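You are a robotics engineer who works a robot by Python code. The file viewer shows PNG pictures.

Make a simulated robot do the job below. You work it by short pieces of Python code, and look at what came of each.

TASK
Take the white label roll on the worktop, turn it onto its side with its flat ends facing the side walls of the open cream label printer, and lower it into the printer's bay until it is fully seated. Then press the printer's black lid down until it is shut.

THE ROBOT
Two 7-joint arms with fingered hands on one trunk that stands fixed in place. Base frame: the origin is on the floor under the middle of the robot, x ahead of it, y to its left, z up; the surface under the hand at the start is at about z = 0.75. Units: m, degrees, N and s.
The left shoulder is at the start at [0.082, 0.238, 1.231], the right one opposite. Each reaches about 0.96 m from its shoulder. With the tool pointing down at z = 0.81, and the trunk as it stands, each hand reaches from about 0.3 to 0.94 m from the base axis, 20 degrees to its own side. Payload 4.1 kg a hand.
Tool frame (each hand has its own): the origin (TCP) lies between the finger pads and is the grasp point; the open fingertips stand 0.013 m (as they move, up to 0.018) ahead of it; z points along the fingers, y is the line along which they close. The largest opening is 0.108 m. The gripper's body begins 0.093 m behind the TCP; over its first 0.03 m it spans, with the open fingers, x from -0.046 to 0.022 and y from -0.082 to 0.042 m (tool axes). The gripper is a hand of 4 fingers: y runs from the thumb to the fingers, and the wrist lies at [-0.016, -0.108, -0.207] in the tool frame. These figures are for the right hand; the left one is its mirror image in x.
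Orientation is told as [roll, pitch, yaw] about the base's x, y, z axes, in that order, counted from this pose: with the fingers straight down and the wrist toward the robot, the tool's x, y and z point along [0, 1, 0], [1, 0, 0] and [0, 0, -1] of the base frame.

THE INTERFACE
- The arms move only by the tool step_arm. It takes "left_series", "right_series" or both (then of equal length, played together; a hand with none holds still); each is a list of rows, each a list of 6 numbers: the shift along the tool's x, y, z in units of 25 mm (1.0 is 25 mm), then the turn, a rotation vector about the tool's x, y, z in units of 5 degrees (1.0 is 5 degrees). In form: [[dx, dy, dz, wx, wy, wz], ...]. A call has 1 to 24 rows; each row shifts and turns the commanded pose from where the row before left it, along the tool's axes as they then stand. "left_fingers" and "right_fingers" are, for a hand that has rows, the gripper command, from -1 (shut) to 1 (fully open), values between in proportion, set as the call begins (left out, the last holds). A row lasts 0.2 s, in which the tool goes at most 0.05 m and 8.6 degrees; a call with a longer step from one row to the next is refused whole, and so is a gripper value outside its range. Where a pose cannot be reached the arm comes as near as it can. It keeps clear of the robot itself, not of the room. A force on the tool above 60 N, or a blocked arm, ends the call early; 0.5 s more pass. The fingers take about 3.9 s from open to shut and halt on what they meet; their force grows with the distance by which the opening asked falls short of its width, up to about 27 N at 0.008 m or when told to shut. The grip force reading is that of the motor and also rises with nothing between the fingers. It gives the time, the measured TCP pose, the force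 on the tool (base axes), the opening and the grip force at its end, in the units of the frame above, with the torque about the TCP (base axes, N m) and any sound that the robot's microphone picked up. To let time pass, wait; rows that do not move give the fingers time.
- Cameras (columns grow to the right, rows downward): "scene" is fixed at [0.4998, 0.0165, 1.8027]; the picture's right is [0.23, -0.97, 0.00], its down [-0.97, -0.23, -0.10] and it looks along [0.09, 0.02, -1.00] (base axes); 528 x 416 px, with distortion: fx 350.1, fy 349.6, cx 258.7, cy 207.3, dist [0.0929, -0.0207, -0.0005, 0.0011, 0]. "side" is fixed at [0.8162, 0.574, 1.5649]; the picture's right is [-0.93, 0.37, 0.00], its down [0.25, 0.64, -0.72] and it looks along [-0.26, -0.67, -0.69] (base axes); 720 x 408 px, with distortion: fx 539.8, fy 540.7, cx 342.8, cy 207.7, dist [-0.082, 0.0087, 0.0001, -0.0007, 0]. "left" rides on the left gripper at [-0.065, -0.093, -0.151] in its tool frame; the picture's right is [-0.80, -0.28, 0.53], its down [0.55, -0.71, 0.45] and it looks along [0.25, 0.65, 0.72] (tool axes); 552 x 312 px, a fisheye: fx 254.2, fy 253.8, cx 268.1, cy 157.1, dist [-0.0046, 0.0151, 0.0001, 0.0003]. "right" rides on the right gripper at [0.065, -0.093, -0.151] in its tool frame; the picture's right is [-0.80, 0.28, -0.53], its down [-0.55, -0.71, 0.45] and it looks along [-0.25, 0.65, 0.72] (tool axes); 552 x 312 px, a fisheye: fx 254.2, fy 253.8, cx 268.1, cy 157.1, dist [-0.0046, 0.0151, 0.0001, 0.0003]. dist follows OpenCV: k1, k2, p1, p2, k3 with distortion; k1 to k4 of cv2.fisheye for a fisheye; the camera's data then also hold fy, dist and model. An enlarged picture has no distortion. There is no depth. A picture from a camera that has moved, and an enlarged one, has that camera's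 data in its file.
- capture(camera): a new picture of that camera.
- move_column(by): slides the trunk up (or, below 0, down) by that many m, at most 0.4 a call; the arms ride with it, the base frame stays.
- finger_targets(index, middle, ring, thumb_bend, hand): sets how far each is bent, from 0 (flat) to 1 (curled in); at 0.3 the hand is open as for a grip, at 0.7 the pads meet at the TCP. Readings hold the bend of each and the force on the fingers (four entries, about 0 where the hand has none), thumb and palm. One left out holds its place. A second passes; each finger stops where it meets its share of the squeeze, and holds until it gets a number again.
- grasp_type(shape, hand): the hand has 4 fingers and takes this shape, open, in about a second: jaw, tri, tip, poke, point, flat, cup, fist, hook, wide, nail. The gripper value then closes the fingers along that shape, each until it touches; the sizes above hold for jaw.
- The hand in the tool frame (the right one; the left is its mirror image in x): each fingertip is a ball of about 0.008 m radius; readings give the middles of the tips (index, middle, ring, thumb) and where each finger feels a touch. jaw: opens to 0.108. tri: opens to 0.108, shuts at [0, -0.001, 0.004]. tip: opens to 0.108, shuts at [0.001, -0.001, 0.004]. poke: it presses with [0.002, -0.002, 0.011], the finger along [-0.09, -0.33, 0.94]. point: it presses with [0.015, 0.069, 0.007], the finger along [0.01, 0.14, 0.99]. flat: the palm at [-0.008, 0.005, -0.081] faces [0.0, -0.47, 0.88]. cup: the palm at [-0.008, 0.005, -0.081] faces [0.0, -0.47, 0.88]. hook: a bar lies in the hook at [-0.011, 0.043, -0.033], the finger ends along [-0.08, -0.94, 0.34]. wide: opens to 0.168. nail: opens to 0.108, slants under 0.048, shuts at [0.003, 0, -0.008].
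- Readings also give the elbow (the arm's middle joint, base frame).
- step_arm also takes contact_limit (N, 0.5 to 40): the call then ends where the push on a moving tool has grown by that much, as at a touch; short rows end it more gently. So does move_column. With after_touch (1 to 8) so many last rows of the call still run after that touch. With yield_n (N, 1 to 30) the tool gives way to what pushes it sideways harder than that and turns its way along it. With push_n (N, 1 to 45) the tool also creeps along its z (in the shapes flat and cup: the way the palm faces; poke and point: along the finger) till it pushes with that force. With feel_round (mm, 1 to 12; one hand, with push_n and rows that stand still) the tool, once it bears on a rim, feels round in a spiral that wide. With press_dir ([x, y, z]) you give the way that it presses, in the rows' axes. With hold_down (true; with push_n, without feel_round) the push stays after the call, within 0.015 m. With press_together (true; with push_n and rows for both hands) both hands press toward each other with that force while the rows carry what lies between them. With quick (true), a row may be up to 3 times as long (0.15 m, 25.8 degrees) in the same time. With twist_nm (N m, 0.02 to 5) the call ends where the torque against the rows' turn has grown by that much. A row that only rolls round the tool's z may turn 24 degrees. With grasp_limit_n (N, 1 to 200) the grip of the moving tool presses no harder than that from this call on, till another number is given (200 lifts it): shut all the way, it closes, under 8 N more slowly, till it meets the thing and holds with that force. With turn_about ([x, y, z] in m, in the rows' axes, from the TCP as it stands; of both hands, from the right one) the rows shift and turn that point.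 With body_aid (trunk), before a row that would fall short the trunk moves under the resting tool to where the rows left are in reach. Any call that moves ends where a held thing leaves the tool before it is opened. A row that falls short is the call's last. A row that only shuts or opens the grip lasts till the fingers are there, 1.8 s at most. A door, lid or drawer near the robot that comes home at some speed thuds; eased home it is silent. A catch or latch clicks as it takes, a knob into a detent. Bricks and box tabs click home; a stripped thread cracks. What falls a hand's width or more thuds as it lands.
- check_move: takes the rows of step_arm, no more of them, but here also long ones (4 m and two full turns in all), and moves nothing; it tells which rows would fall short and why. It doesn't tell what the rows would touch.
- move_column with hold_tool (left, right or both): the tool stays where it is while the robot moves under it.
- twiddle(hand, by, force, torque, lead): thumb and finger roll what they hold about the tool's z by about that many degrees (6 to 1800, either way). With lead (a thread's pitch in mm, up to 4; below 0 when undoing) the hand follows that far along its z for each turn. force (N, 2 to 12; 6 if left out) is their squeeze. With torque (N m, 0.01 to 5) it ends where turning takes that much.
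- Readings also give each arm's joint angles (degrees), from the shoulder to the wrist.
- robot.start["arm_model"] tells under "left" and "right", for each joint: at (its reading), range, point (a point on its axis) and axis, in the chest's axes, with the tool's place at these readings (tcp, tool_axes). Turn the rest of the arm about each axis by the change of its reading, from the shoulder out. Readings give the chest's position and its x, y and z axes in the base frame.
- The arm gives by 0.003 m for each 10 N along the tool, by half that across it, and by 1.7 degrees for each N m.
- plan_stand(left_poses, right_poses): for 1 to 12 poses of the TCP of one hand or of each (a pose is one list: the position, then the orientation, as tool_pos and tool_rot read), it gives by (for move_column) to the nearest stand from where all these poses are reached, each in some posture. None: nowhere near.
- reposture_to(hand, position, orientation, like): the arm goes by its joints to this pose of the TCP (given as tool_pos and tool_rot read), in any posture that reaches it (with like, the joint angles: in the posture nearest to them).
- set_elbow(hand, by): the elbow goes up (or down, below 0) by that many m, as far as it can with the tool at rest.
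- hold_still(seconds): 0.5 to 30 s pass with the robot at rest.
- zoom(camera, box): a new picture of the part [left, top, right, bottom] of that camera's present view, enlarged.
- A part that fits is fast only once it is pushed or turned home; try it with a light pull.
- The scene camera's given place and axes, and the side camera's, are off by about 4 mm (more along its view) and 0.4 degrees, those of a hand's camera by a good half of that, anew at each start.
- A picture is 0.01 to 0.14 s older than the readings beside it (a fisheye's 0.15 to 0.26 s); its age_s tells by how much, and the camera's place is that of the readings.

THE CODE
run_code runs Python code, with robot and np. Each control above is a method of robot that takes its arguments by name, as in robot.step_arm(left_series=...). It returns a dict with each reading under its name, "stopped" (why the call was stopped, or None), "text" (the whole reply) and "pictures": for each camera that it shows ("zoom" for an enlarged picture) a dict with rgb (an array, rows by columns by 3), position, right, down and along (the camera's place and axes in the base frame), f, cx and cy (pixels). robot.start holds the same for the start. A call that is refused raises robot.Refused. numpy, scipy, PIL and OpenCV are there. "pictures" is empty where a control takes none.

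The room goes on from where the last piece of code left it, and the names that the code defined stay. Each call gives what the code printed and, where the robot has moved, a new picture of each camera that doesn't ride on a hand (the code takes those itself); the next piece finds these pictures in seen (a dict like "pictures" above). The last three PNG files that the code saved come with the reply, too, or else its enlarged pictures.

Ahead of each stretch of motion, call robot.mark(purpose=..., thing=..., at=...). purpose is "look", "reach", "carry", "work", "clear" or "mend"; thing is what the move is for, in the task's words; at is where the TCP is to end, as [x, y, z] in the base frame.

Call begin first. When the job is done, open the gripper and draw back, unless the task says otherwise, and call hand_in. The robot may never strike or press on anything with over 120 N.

Request:
begin()

```text
The code runs in /workdir/runs/start0.
time: 0.0
left_tool_pos: [0.5798, 0.3431, 1.0781]
left_tool_rot: [0.0, 0.1, 0.0]
left_ft_force: [0.2, -0.8, -0.2]
left_torque: [-0.01, 0.01, -0.03]
left_width: 0.1076
left_gripper_force: 0.0
left_shape: jaw
left_bend: [0.3, 0.3, 0.3, 0.3]
left_finger forces: [0.1, 0.0, 0.0, 0.0, 0.0, 0.1]
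left_fingertips: [[-0.0097, 0.0602, 0.0042], [0.0103, 0.0611, 0.004], [0.0276, 0.0614, 0.0], [0.0064, -0.061, 0.0018]]
left_joint angles: [34.1, 68.7, -18.7, 131.4, 56.4, -90.4, 54.1]
left_elbow: [0.2439, 0.5749, 1.1392]
right_tool_pos: [0.6356, -0.2243, 1.0573]
right_tool_rot: [0.0, 0.2, 0.1]
right_ft_force: [-0.2, -0.4, 0.4]
right_torque: [0.02, 0.0, -0.01]
right_width: 0.1077
right_gripper_force: 0.1
right_shape: jaw
right_bend: [0.3, 0.3, 0.3, 0.3]
right_finger forces: [0.1, 0.0, 0.0, 0.0, 0.0, 0.0]
right_fingertips: [[0.0092, 0.0608, 0.0037], [-0.0104, 0.0616, 0.0037], [-0.0283, 0.0621, 0.0004], [-0.0069, -0.0604, 0.0021]]
right_joint angles: [55.0, 60.0, -46.1, 125.1, 49.4, -89.1, 68.1]
right_elbow: [0.3446, -0.513, 1.1631]
trunk travel left (down, up): [-0.734, 0.206]
chest position: [0.0046, 0.0014, 1.227]
chest axes: [[1.0, -0.0002, -0.0038], [0.0002, 1.0, -0.0004], [0.0038, 0.0004, 1.0]]
at 0 s; pictures: scene, side
```

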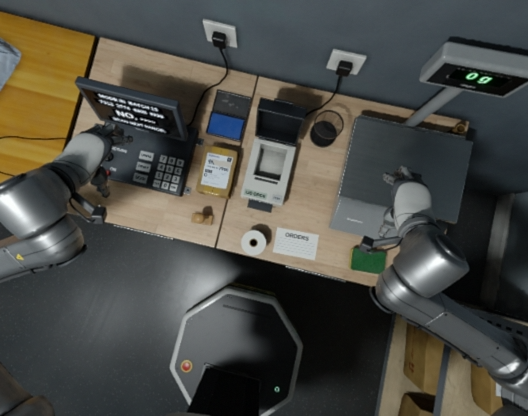

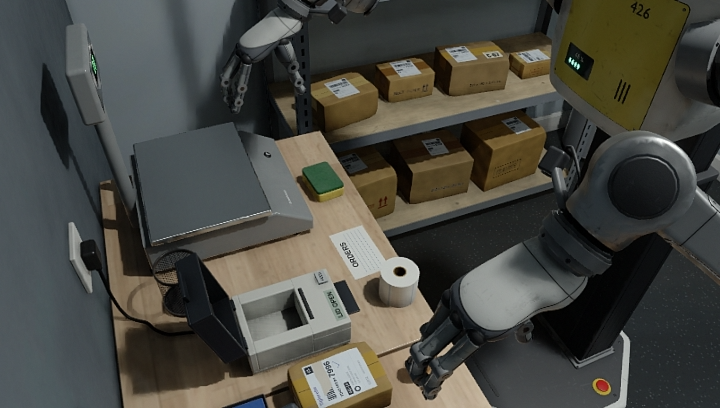

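```python
from PIL import Image
import cv2
def sv(p,name):
    Image.fromarray(p['rgb']).save(name)
z1=robot.zoom(camera='scene',box=[220,85,340,265])
z2=robot.zoom(camera='side',box=[160,235,370,385])
z3=robot.zoom(camera='side',box=[350,235,450,325])
for i,z in enumerate([z1,z2,z3]):
    p=z['pictures']['zoom']; print({k:(v if k!='rgb' else v.shape) for k,v in p.items()}); sv(p,f'z{i+1}.png')
print(robot.start.keys())
print(robot.start['arm_model'])
print({k:(v if k!='rgb' else v.shape) for k,v in robot.start['pictures']['scene'].items()})
```

```text
{'position': array([0.4998, 0.0165, 1.8027]), 'right': array([ 0.233 , -0.9725,  0.    ]), 'down': array([-0.968 , -0.2319, -0.0963]), 'along': array([ 0.0936,  0.0224, -0.9954]), 'f': 820.1, 'cx': 214.6, 'cy': 283.5, 'age_s': 0.113, 'rgb': (419, 528, 3)}
{'position': array([0.8162, 0.574 , 1.5649]), 'right': array([-0.9305,  0.3664,  0.    ]), 'down': array([ 0.2534,  0.6436, -0.7222]), 'along': array([-0.2646, -0.672 , -0.6917]), 'f': 1452.4, 'cx': 573.2, 'cy': -73.5, 'age_s': 0.117, 'rgb': (411, 720, 3)}
{'position': array([0.8162, 0.574 , 1.5649]), 'right': array([-0.9305,  0.3664,  0.    ]), 'down': array([ 0.2534,  0.6436, -0.7222]), 'along': array([-0.2646, -0.672 , -0.6917]), 'f': 2448.9, 'cx': 98.6, 'cy': -123.9, 'age_s': 0.117, 'rgb': (411, 720, 3)}
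dict_keys(['stopped', 'text', 'time', 'left_tool_pos', 'left_tool_rot', 'left_ft_force', 'left_torque', 'left_width', 'left_gripper_force', 'left_shape', 'left_bend', 'left_finger forces', 'left_fingertips', 'left_joint angles', 'left_elbow', 'right_tool_pos', 'right_tool_rot', 'right_ft_force', 'right_torque', 'right_width', 'right_gripper_force', 'right_shape', 'right_bend', 'right_finger forces', 'right_fingertips', 'right_joint angles', 'right_elbow', 'trunk travel left (down, up)', 'chest position', 'chest axes', 'pictures', 'arm_model'])
{'left': {'at': [34.05, 68.68, -18.72, 131.45, 56.44, -90.4, 54.11], 'range': [[-66.0, 170.0], [-23.0, 147.0], [-147.0, 147.0], [2.0, 144.0], [-164.0, 164.0], [-115.0, 115.0], [-172.0, 172.0]], 'point': [[0.0654, 0.1651, 0.0006], [0.0775, 0.2376, 0.0043], [0.1177, 0.341, -0.0256], [0.2405, 0.5732, -0.0873], [0.3169, 0.5029, -0.05], [0.4624, 0.3592, 0.0631], [0.4958, 0.3592, 0.0194]], 'axis': [[0.0011, -0.9552, -0.2959], [0.8265, -0.1657, 0.538], [-0.3496, -0.9001, 0.2599], [0.1526, -0.3284, -0.9321], [-0.4615, 0.8104, -0.361], [-0.6439, -0.5859, -0.492], [-0.607, -0.0003, 0.7947]], 'slides': [False, False, False, False, False, False, False], 'tcp': [0.572, 0.3431, -0.1432], 'tool_axes': [[0.0002, 1.0, 0.0005], [1.0, -0.0002, 0.0065], [0.0065, 0.0005, -1.0]]}, 'right': {'at': [55.05, 60.02, -46.12, 125.15, 49.38, -89.07, 68.06], 'range': [[-66.0, 170.0], [-23.0, 147.0], [-147.0, 147.0], [2.0, 144.0], [-164.0, 164.0], [-115.0, 115.0], [-172.0, 172.0]], 'point': [[0.0654, -0.1662, 0.0005], [0.0832, -0.237, 0.0094], [0.1523, -0.3259, -0.0134], [0.3388, -0.5146, -0.0628], [0.4011, -0.4259, -0.0431], [0.5179, -0.242, 0.0416], [0.5513, -0.2419, -0.0021]], 'axis': [[-0.0011, -0.9555, 0.2951], [-0.5699, -0.2419, -0.7853], [0.6018, -0.7736,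 -0.1985], [0.0229, -0.2317, 0.9725], [0.3063, 0.9276, 0.2137], [0.7373, -0.3732, 0.5631], [0.607, 0.0001, -0.7947]], 'slides': [False, False, False, False, False, False, False], 'tcp': [0.6275, -0.2257, -0.1647], 'tool_axes': [[-0.0004, 1.0, -0.0001], [1.0, 0.0004, 0.0065], [0.0065, -0.0001, -1.0]]}}
{'position': array([0.4998, 0.0165, 1.8027]), 'right': array([ 0.233 , -0.9725,  0.    ]), 'down': array([-0.968 , -0.2319, -0.0963]), 'along': array([ 0.0936,  0.0224, -0.9954]), 'f': 350.1, 'cx': 258.7, 'cy': 207.3, 'fy': 349.6, 'dist': array([ 0.0929, -0.0207, -0.0005,  0.0011,  0.    ]), 'model': 'radial', 'age_s': 0.113, 'rgb': (416, 528, 3)}
at 0 s; pictures: z1.png, z2.png, z3.png
```

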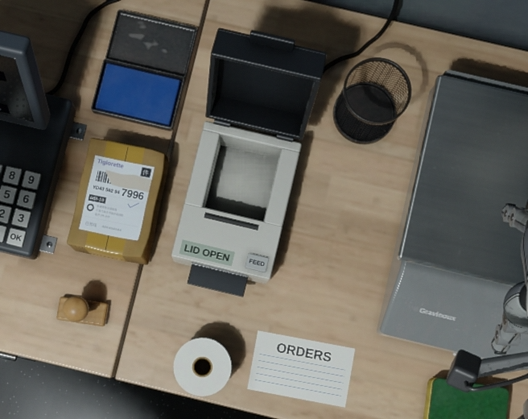

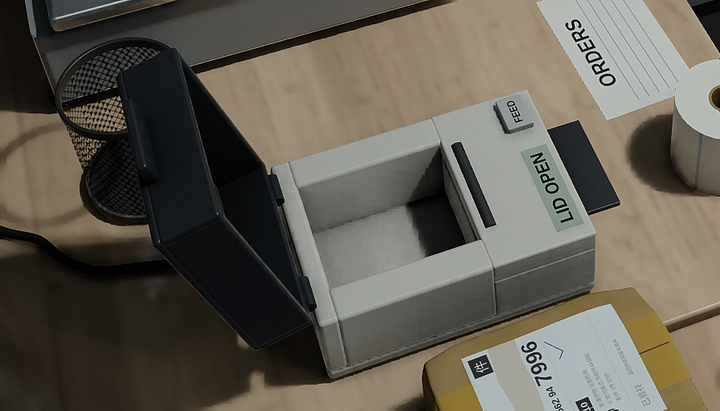

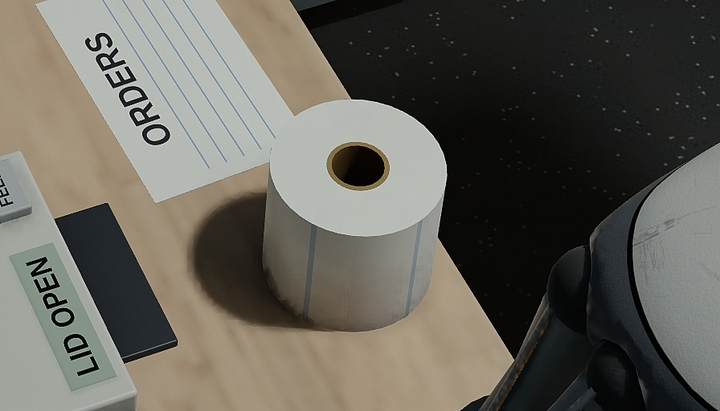

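```python
Z={}
def zm(cam,box,name):
    p=robot.zoom(camera=cam,box=box)['pictures']['zoom']; Z[name]=p
    im=Image.fromarray(p['rgb']); im=im.resize((im.width*2,im.height*2),Image.LANCZOS); im.save(name+'.png')
    print(name,{k:(v if k!='rgb' else v.shape) for k,v in p.items() if k in('f','cx','cy','rgb')})
    return p
zm('scene',[232,130,312,215],'a')
zm('side',[220,255,365,380],'b')
zm('scene',[225,215,285,265],'c')
```

```text
a {'f': 1728.0, 'cx': 198.5, 'cy': 380.2, 'rgb': (419, 528, 3)}
b {'f': 1749.2, 'cx': 524.9, 'cy': -153.2, 'rgb': (411, 720, 3)}
c {'f': 2933.8, 'cx': 294.7, 'cy': -65.0, 'rgb': (419, 528, 3)}
at 0 s; pictures: a.png, b.png, c.png
```

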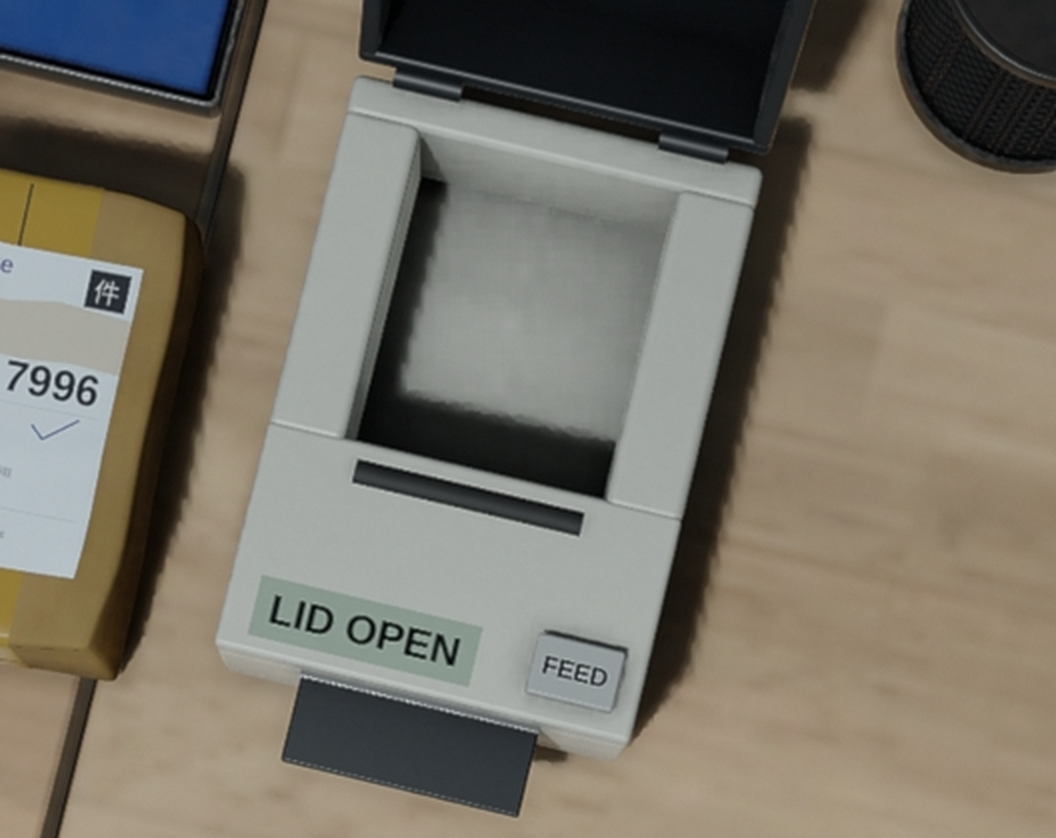

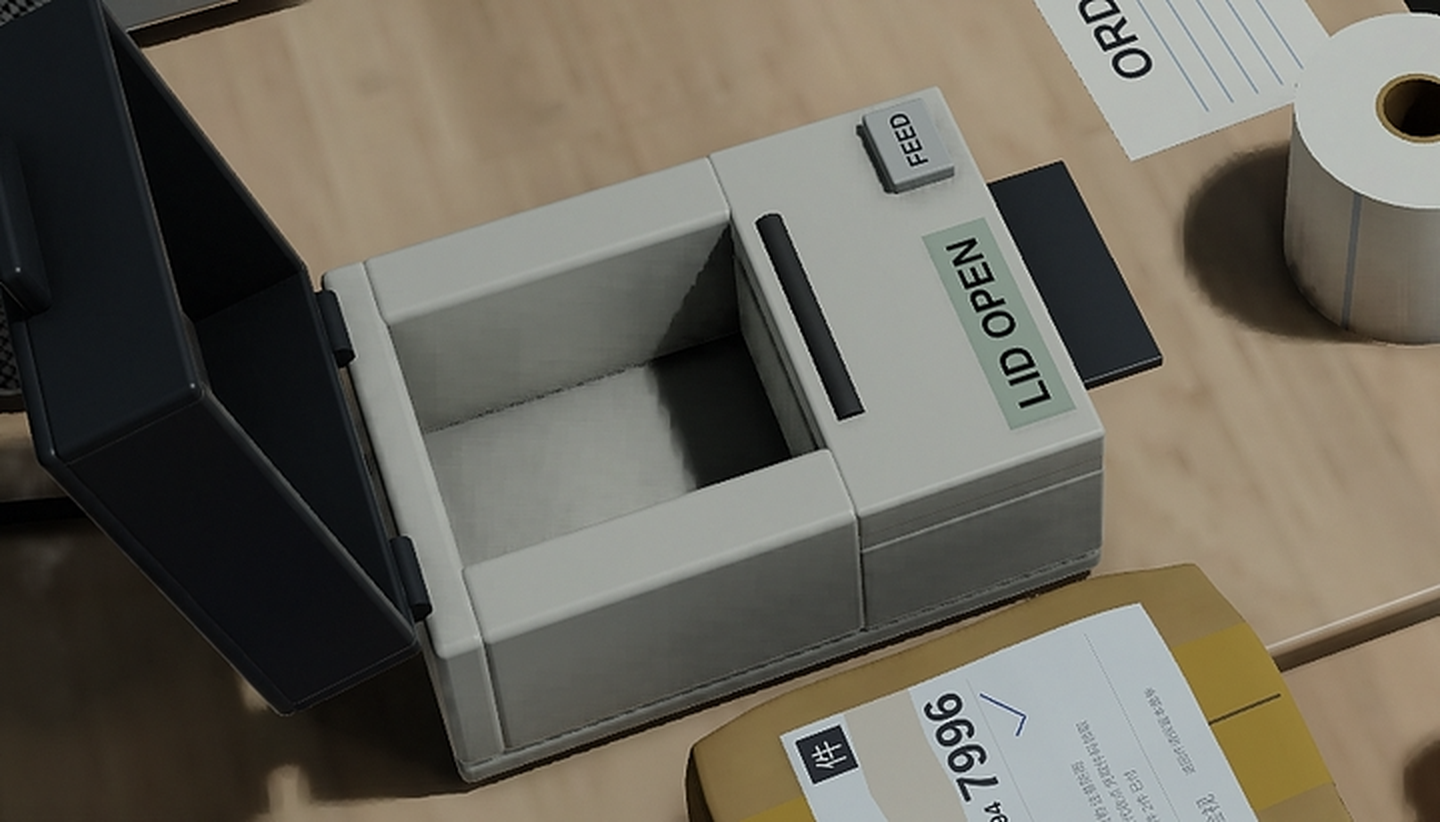

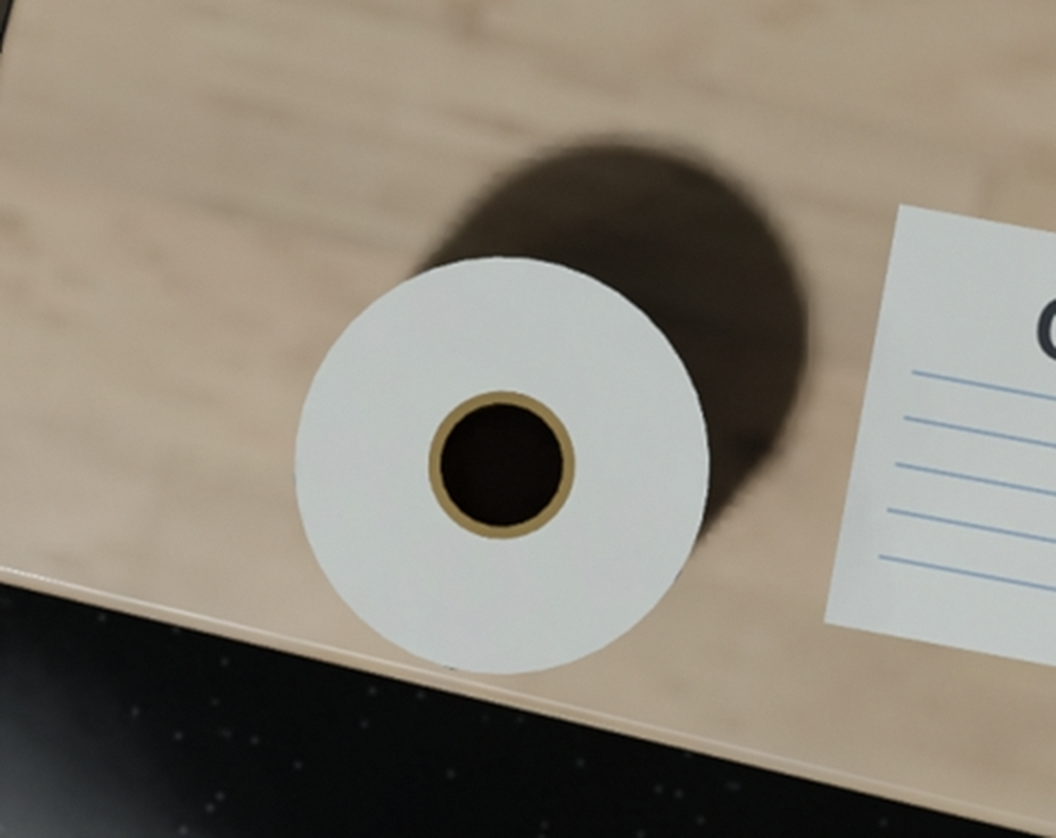

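```python
np.set_printoptions(precision=4,suppress=True)
Z['z1']=z1['pictures']['zoom'];Z['z2']=z2['pictures']['zoom'];Z['z3']=z3['pictures']['zoom']
def ray(p,u,v,s=2):
    if isinstance(p,str): p=Z[p]
    u=(u+.5)/s-.5; v=(v+.5)/s-.5
    d=p['along']+p['right']*(u-p['cx'])/p['f']+p['down']*(v-p['cy'])/p['f']
    return np.array(p['position']),d/np.linalg.norm(d)
def tri(*rs):
    A=np.zeros((3,3));b=np.zeros(3)
    for o,d in rs:
        M=np.eye(3)-np.outer(d,d);A+=M;b+=M@o
    x=np.linalg.solve(A,b)
    return x,[round(float(np.linalg.norm(np.cross(x-o,d))),4) for o,d in rs]
def onz(r,z):
    o,d=r; return o+d*(z-o[2])/d[2]
pairs={'bay back left':((417,130),(465,570)),'bay back right':((680,192),(388,324)),'bay front left':((346,437),(830,450)),'bay front right':((607,498),(732,217)),
'front left':((217,643),(1103,432)),'front right':((632,742),(937,88)),'seam left':((272,423),(858,516)),'seam right':((680,519),(709,157)),
'back left':((356,79),(440,655)),'back right':((761,170),(324,272)),'tray fl':((282,760),(1163,358)),'tray fr':((518,815),(1061,161)),
'lbl a':((260,575),(1010,430)),'lbl b':((481,626),(921,237))}
P={}
for k,(a,b) in pairs.items():
    P[k]=tri(ray('a',*a),ray('b',*b))[0];print(k,*tri(ray('a',*a),ray('b',*b)))
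print('roll top',*tri(ray('c',502,465),ray('z3',358.5,166,1)))
print('paper',*tri(ray('c',900,205),ray('z3',156,202,1)))
zm('scene',[240,85,320,155],'d')
zm('side',[160,240,280,380],'e')
```

```text
bay back left [0.7766 0.0768 0.8066] [0.0001, 0.0001]
bay back right [ 0.7765 -0.0028  0.8069] [0.0002, 0.0002]
bay front left [0.6816 0.0761 0.8065] [0.0009, 0.0009]
bay front right [ 0.682  -0.0024  0.8084] [0.0003, 0.0003]
front left [0.6144 0.0979 0.8079] [0.0002, 0.0002]
front right [ 0.6144 -0.0258  0.8068] [0.0002, 0.0002]
seam left [0.6811 0.0978 0.807 ] [0.0003, 0.0003]
seam right [ 0.6813 -0.0246  0.808 ] [0.0, 0.0]
back left [0.7879 0.0978 0.8063] [0.0005, 0.0005]
back right [ 0.7883 -0.0245  0.8082] [0.0004, 0.0004]
tray fl [0.5868 0.0724 0.7926] [0.0004, 0.0004]
tray fr [0.5874 0.0012 0.7932] [0.0, 0.0]
lbl a [0.6366 0.0902 0.8101] [0.0001, 0.0001]
lbl b [0.637  0.0244 0.8106] [0.0001, 0.0001]
roll top [0.4914 0.0302 0.8064] [0.0006, 0.0006]
paper [ 0.5532 -0.028   0.7442] [0.0003, 0.0003]
d {'f': 2123.9, 'cx': 135.7, 'cy': 734.4, 'rgb': (419, 528, 3)}
e {'f': 1555.6, 'cx': 718.4, 'cy': -93.2, 'rgb': (411, 720, 3)}
at 0 s; pictures: d.png, e.png
```

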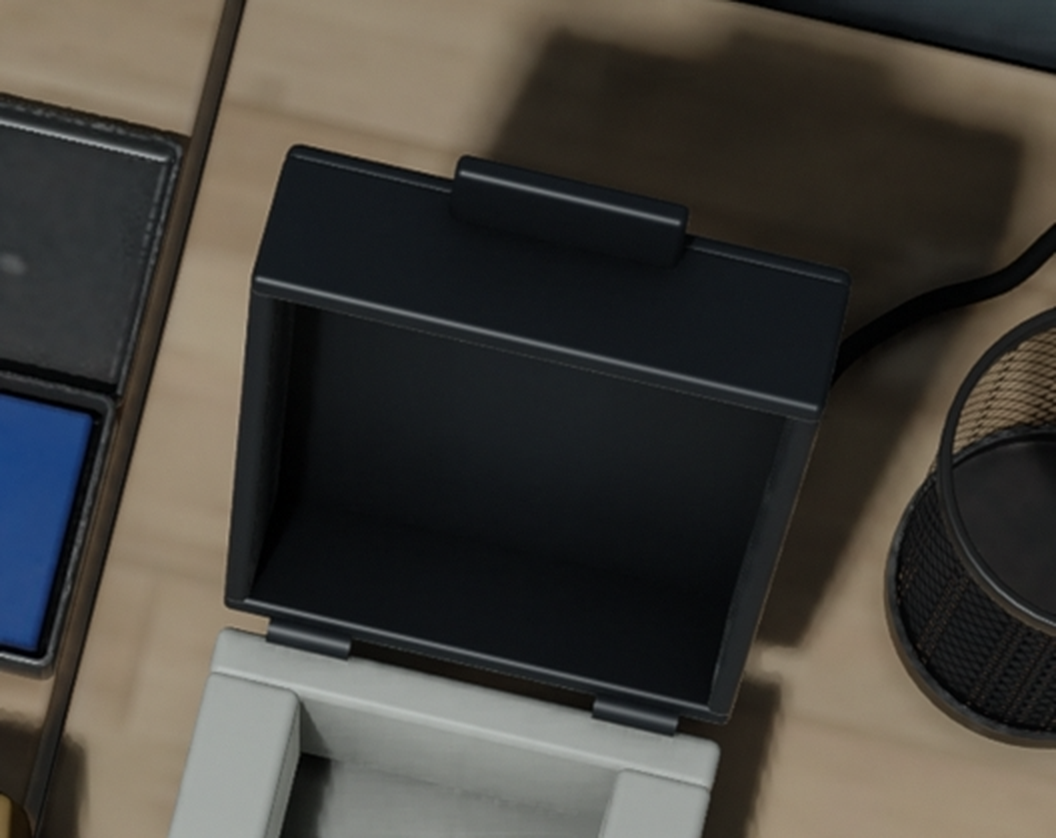

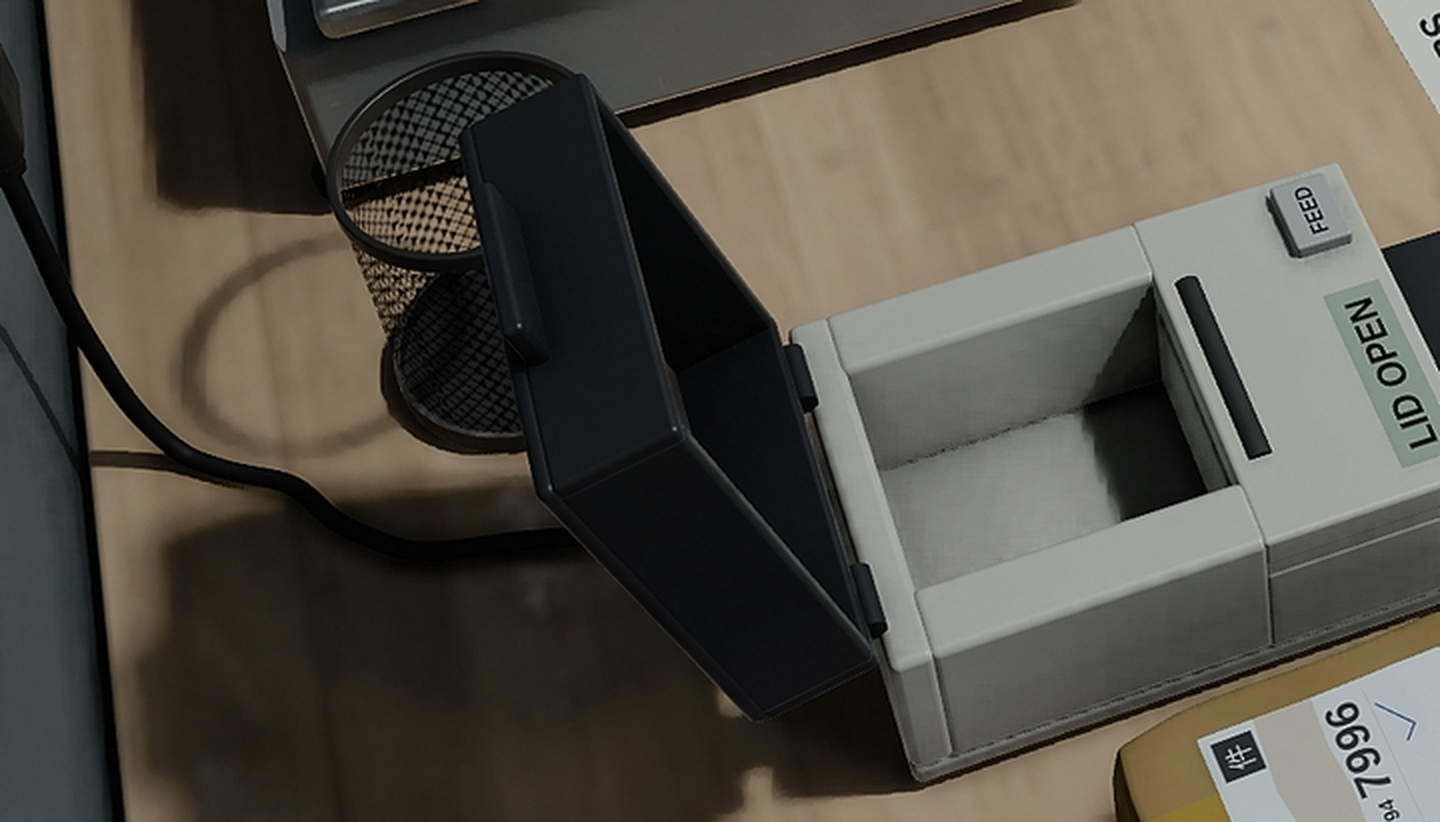

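```python
pairs={'lid rim L':((254,283),(683,434)),'lid rim R':((820,414),(585,76)),'lid top L':((292,147),(545,494)),'lid top R':((850,272),(465,130)),
'lid hinge L':((226,604),(873,660)),'lid hinge R':((728,720),(775,326)),'hingeL':((266,628),(878,630)),'hingeR':((679,721),(793,347)),'tabL':((461,160),(517,329)),'tabR':((688,208),(487,186))}
for k,(a,b) in pairs.items():
    P[k]=tri(ray('d',*a),ray('e',*b))[0];print(k,*tri(ray('d',*a),ray('e',*b)))
# roll
for uv in [(295,465),(710,465),(502,257),(502,674)]: print(onz(ray('c',*uv),0.8064))
for uv in [(430,465),(575,465),(441,465),(564,465)]: print(onz(ray('c',*uv),0.8064))
def proj(p,X,s=2):
    if isinstance(p,str): p=Z[p]
    d=np.array(X)-p['position']
    u=p['cx']+p['f']*(d@p['right'])/(d@p['along']);v=p['cy']+p['f']*(d@p['down'])/(d@p['along'])
    return np.stack([(u+.5)*s-.5,(v+.5)*s-.5],-1)
def ony(r,y):
    o,d=r; return o+d*(y-o[1])/d[1]
print('floor',ony(ray('b',428,432),-0.0026),ony(ray('b',738,333),-0.0026))
print('base', ony(ray('b',470,783),0.098),ony(ray('b',1100,565),0.098))
print('roller',tri(ray('a',355,471),ray('b',850,412)),tri(ray('a',582,524),ray('b',767,218)))
th=np.linspace(0,2*np.pi,80)
im=cv2.resize(Z['z3']['rgb'],None,fx=2,fy=2,interpolation=cv2.INTER_CUBIC)
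for z in (0.8064,0.7442):
    X=np.stack([0.4914+0.035*np.cos(th),0.0302+0.035*np.sin(th),z+0*th],1)
    for u,v in proj('z3',X): cv2.circle(im,(int(u),int(v)),1,(255,0,0),-1)
Image.fromarray(im).save('o.png')
for c in ('left','right'):
    p=robot.capture(camera=c)['pictures'][c]; Image.fromarray(p['rgb']).resize((1104,624)).save(c+'.png')
```

```text
lid rim L [0.8247 0.0981 0.9362] [0.0002, 0.0002]
lid rim R [ 0.8251 -0.0243  0.9373] [0.0009, 0.0009]
lid top L [0.8589 0.0978 0.9288] [0.0006, 0.0006]
lid top R [ 0.8589 -0.0238  0.9304] [0.0004, 0.0004]
lid hinge L [0.7928 0.0975 0.8133] [0.0007, 0.0007]
lid hinge R [ 0.7931 -0.0252  0.8109] [0.0, 0.0]
hingeL [0.7896 0.0872 0.8109] [0.0003, 0.0003]
hingeR [ 0.7897 -0.0139  0.813 ] [0.0002, 0.0002]
tabL [0.8561 0.0613 0.9476] [0.0001, 0.0001]
tabR [0.8562 0.0131 0.9481] [0.0005, 0.0005]
[0.4838 0.0639 0.8064]
[ 0.5001 -0.0043  0.8064]
[0.526  0.0381 0.8064]
[0.4579 0.0216 0.8064]
[0.4891 0.0417 0.8064]
[0.4948 0.0179 0.8064]
[0.4895 0.0399 0.8064]
[0.4943 0.0197 0.8064]
floor [ 0.7725 -0.0026  0.7557] [ 0.6834 -0.0026  0.7561]
base [0.7881 0.098  0.7456] [0.6144 0.098  0.746 ]
roller (array([0.6728, 0.0704, 0.8106]), [0.0003, 0.0003]) (array([0.6731, 0.0027, 0.8098]), [0.0003, 0.0003])
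at 0 s; pictures: o.png, left.png, right.png
```

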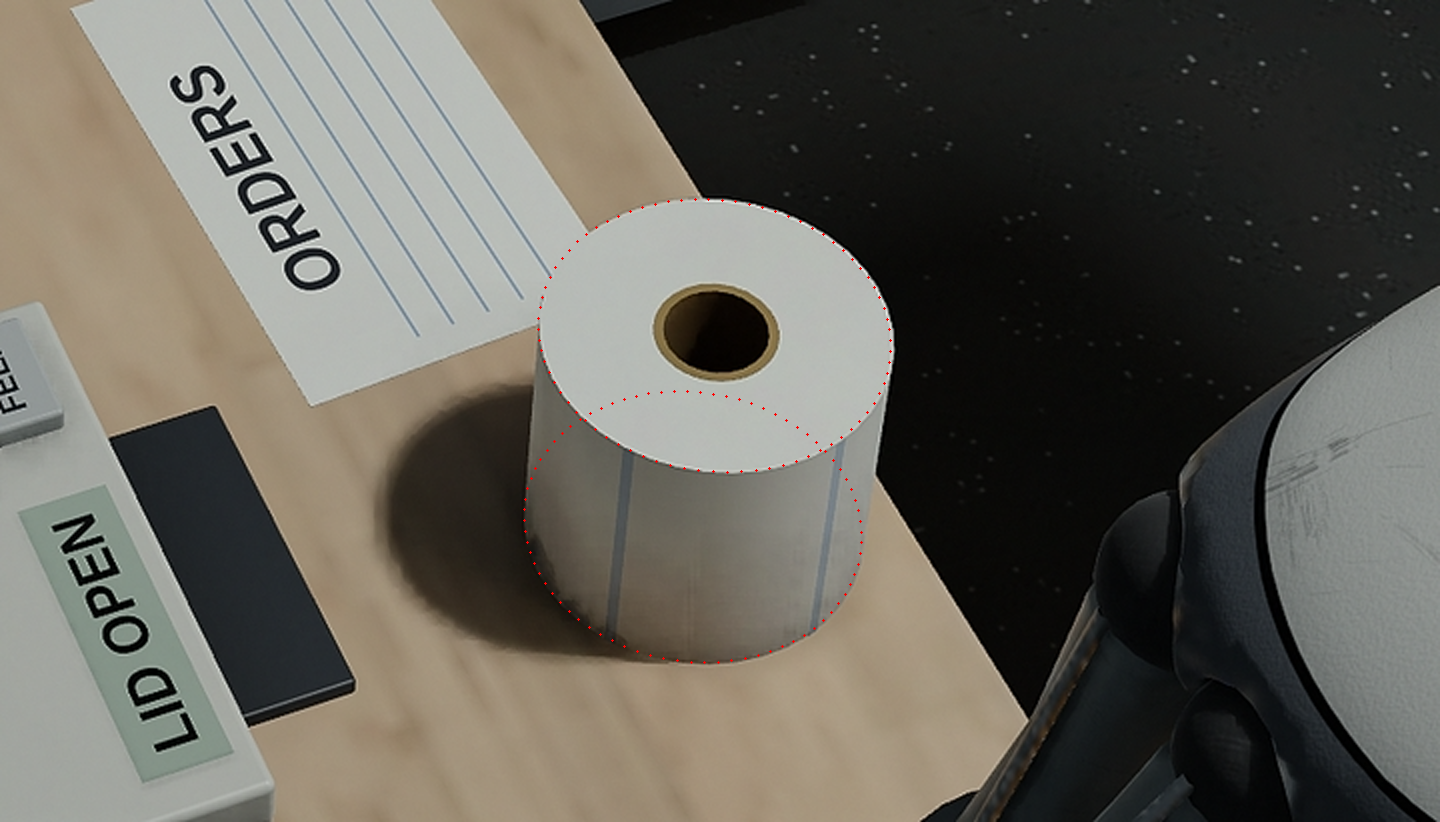

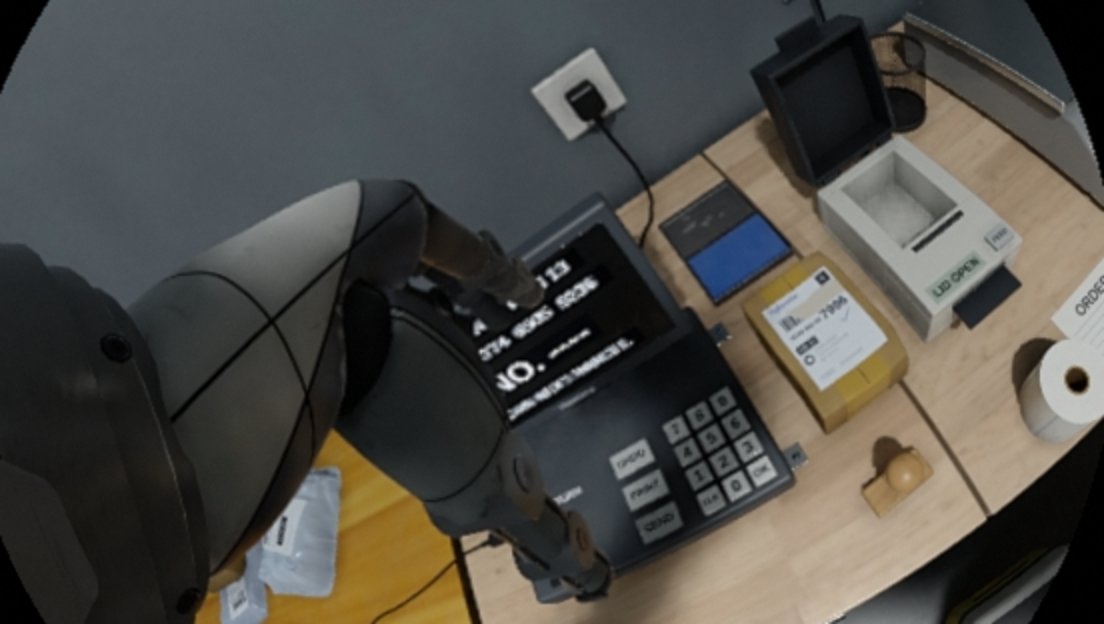

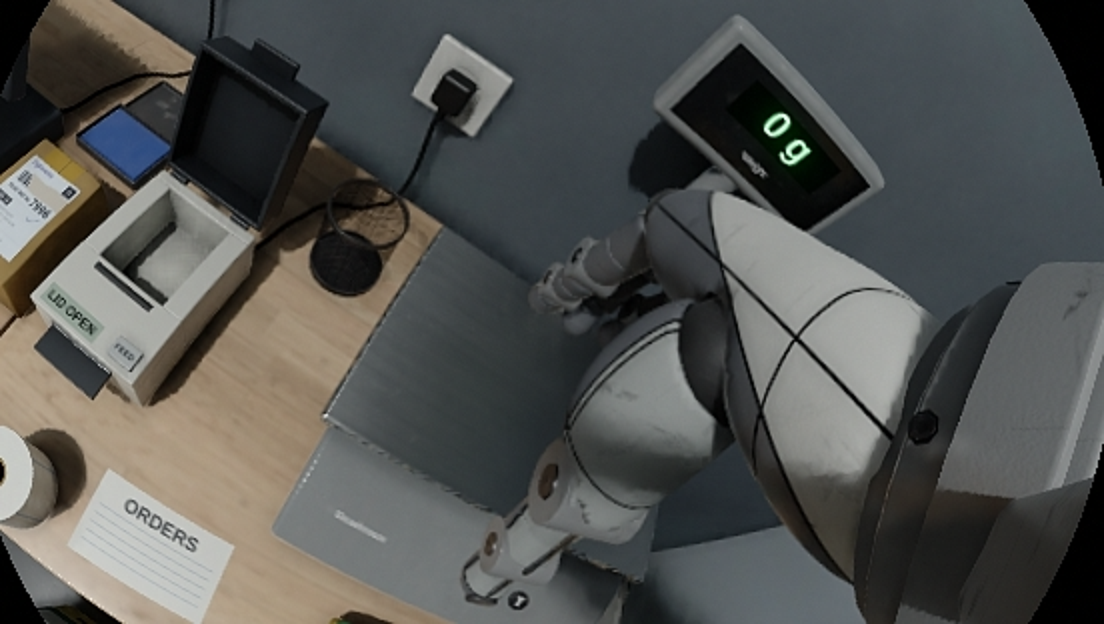

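```python
zm('right',[5,75,135,210],'r0')
zm('left',[400,60,520,175],'l0')
zm('side',[205,0,335,120],'h0')
```

```text
r0 {'f': 476.4, 'cx': 827.2, 'cy': 324.6, 'rgb': (552, 552, 3)}
l0 {'f': 527.7, 'cx': -302.1, 'cy': 412.5, 'rgb': (552, 552, 3)}
h0 {'f': 1801.4, 'cx': 606.8, 'cy': 704.1, 'rgb': (411, 720, 3)}
at 0 s; pictures: r0.png, l0.png, h0.png
```

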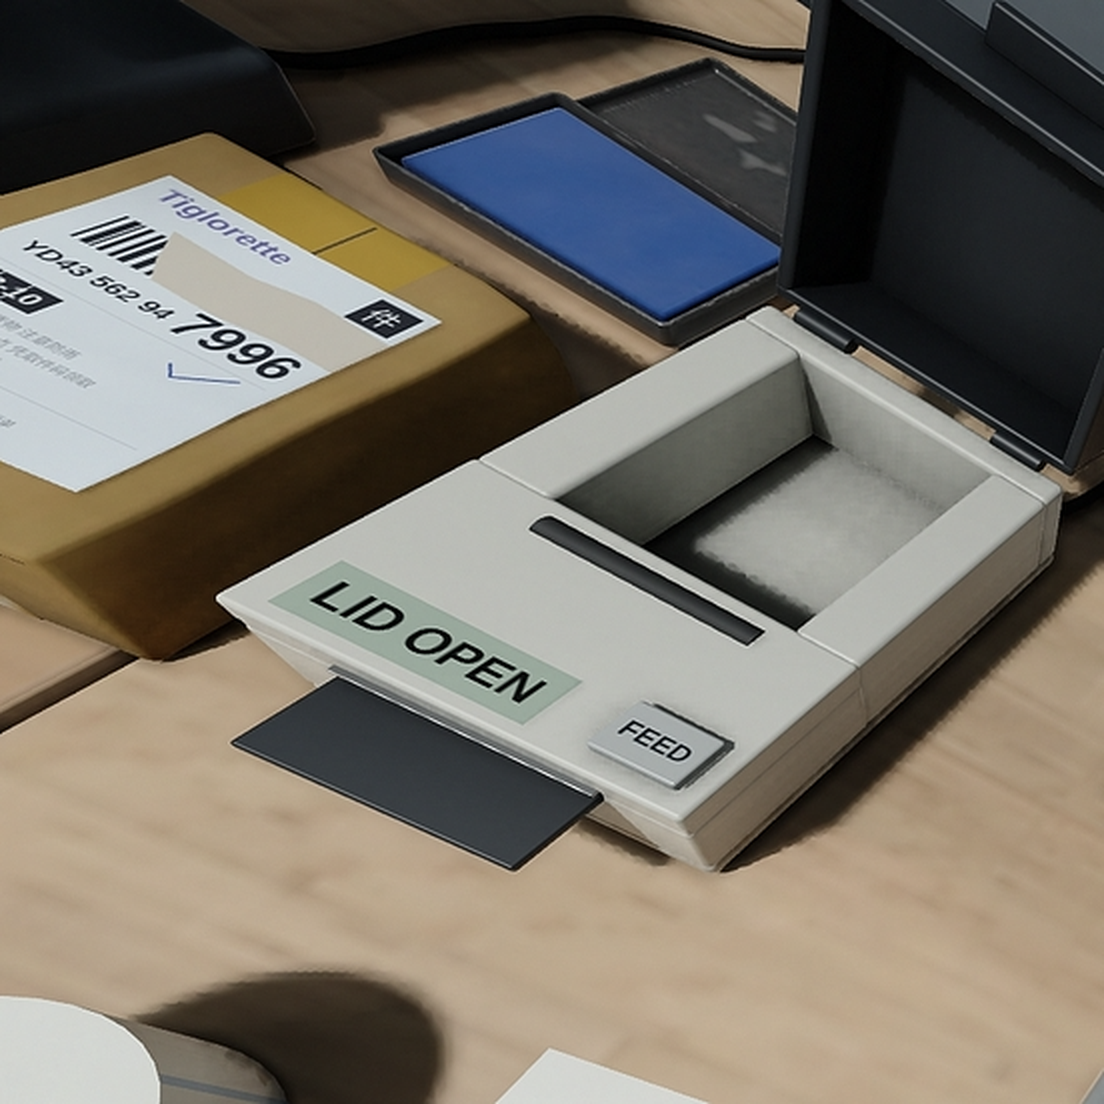

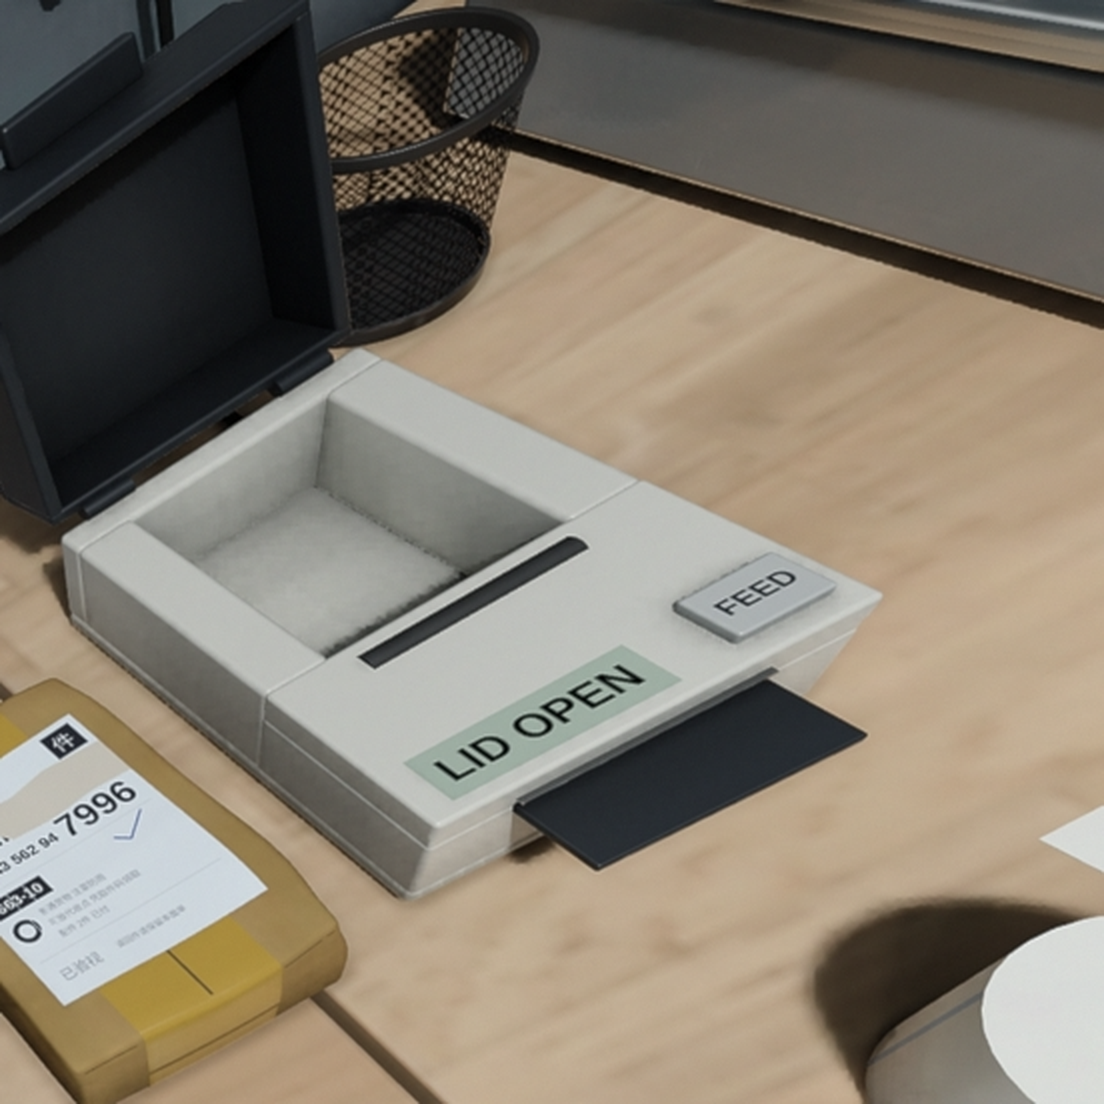

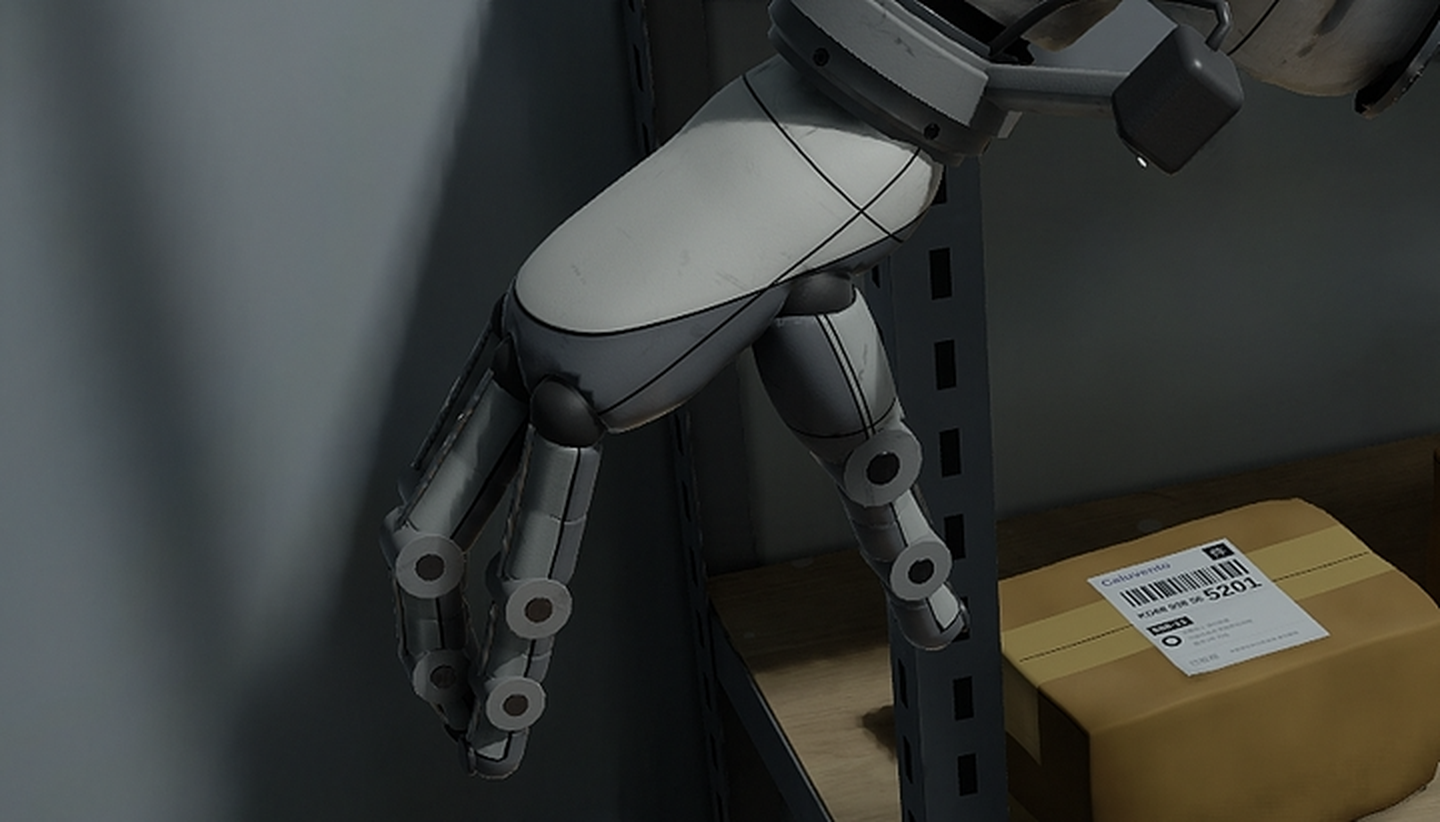

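```python
from scipy.spatial.transform import Rotation as Rot, Slerp
from scipy.optimize import least_squares
CAM={'a':'scene','c':'scene','d':'scene','b':'side','e':'side','z3':'side','h0':'side','r0':'right','l0':'left','z1':'scene','z2':'side'}
OBS={
'la':{'a':(260,575),'b':(1010,430),'r0':(340,560),'l0':(402,763)},
'lb':{'a':(481,626),'b':(921,237),'r0':(583,681),'l0':(622,645)},
'lc':{'a':(248,633),'b':(1076,408),'r0':(268,601),'l0':(452,800)},
'ld':{'a':(470,686),'b':(984,217),'r0':(521,724),'l0':(682,679)},
'tfl':{'a':(282,760),'b':(1163,358),'r0':(231,742),'l0':(598,867)},
'tfr':{'a':(518,815),'b':(1061,161),'r0':(514,868),'l0':(867,735)},
'paper':{'c':(900,205),'z3':(311,406),'r0':(550,1049),'l0':(1041,838)},
'p1':{'a':(143,269),'b':(778,738),'r0':(441,322),'l0':(71,714)},
'p2':{'a':(74,578),'b':(1140,603),'r0':(77,491),'l0':(267,888)},
'bbl':{'a':(417,130),'b':(465,570),'r0':(799,354),'l0':(133,521)},
'bbr':{'a':(680,192),'b':(388,324),'r0':(991,476),'l0':(331,393)},
'bfl':{'a':(346,437),'b':(830,450),'r0':(555,498),'l0':(326,658)},
'bfr':{'a':(607,498),'b':(732,217),'r0':(797,632),'l0':(566,521)},
'sl':{'a':(272,423),'b':(858,516),'r0':(478,460),'l0':(266,696)},
'sr':{'a':(680,519),'b':(709,157),'r0':(859,667),'l0':(639,480)},
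'roll':{'c':(502,465),'z3':(716,332)},
'floorBL':{'r0':(814,433),'a':(421,178)},
'lidrimL':{'d':(254,283),'e':(683,434)},'lidtopL':{'d':(292,147),'e':(545,494)},'lidtopR':{'d':(850,272),'e':(465,130)},
'hingeL':{'d':(266,628),'e':(878,630)},'tabL':{'d':(461,160),'e':(517,329)},'tabR':{'d':(688,208),'e':(487,186)},
}
cams=['scene','side','left','right']
def corr(name,c):
    p=Z[name]; e=c[cams.index(CAM[name])]
    A=np.stack([p['right'],p['down'],p['along']],1); U,_,Vt=np.linalg.svd(A); A=U@Vt
    B=A@Rot.from_rotvec(e[3:]).as_matrix()
    q=dict(p); q.update(position=p['position']+A@e[:3],right=B[:,0],down=B[:,1],along=B[:,2]); return q
def BA():
    global CE,PT
    keys=list(OBS)
    x0=np.concatenate([np.zeros(24)]+[tri(*[ray(n,*uv) for n,uv in OBS[k].items()])[0] for k in keys])
    sig=np.array([[.003,.003,.005,.005,.005,.005]]*2+[[.0017,.0017,.003,.003,.003,.003]]*2)
    names={n for k in keys for n in OBS[k]}
    def f(x):
        c=x[:24].reshape(4,6); X=x[24:].reshape(-1,3); r=[(c/sig).ravel()]
        Q={n:corr(n,c) for n in names}
        for k,Xk in zip(keys,X):
            for n,uv in OBS[k].items(): r.append((proj(Q[n],Xk)-uv)/(3 if k[0] in 'bs' else 1.5))
        return np.concatenate(r)
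    s=least_squares(f,x0,x_scale=1e-3); CE=s.x[:24].reshape(4,6); PT=dict(zip(keys,s.x[24:].reshape(-1,3)))
    print('rms',np.sqrt(np.mean(s.fun**2)));print(CE)
    for k in keys: print(k,PT[k])
BA()
def C(n): return corr(n,CE)
tz=PT['paper'][2]
print('edge',onz(ray(C('c'),0,575),tz),onz(ray(C('c'),1040,830),tz))
print('scale',onz(ray(C('z1'),381,333,1),tz+.02),onz(ray(C('z1'),400,256,1),tz+.09),'sponge',onz(ray(C('z1'),430,378,1),tz+.03),'stamp',onz(ray(C('z1'),108,315,1),tz+.02))
print('wall',onz(ray(C('d'),900,35),tz))
```

```text
rms 0.5180321699554322
[[-0.0017  0.0016 -0.0026  0.0004 -0.0009  0.0032]
 [-0.0008 -0.0005  0.0008  0.001   0.0036  0.0011]
 [ 0.0008  0.0004  0.001  -0.0033 -0.0025 -0.002 ]
 [ 0.0004 -0.0009  0.0004 -0.0011  0.0014  0.0014]]
la [0.6347 0.092  0.8142]
lb [0.6347 0.0261 0.8141]
lc [0.6171 0.0917 0.814 ]
ld [0.6169 0.0261 0.8144]
tfl [0.5852 0.0746 0.7969]
tfr [0.5853 0.0032 0.7968]
paper [ 0.5511 -0.0257  0.748 ]
p1 [0.7159 0.1479 0.8069]
p2 [0.6221 0.1458 0.8067]
bbl [0.7741 0.0784 0.8113]
bbr [ 0.7735 -0.001   0.8118]
bfl [0.6799 0.0781 0.8114]
bfr [ 0.6797 -0.0006  0.8118]
sl [0.6792 0.0999 0.8117]
sr [ 0.6791 -0.0226  0.8118]
roll [0.4898 0.0324 0.8105]
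floorBL [0.773  0.0766 0.7631]
lidrimL [0.8223 0.0994 0.9398]
lidtopL [0.8563 0.099  0.9324]
lidtopR [ 0.856  -0.0224  0.9336]
hingeL [0.787  0.0887 0.8154]
tabL [0.8536 0.0626 0.951 ]
tabR [0.8537 0.0145 0.9514]
edge [0.4496 0.1162 0.748 ] [ 0.4485 -0.0749  0.748 ]
scale [ 0.5825 -0.1768  0.768 ] [ 0.6713 -0.1664  0.838 ] sponge [ 0.541 -0.246  0.778] stamp [0.5253 0.1643 0.768 ]
wall [ 0.9969 -0.0297  0.748 ]
at 0 s; pictures: none, as the robot has not moved
```

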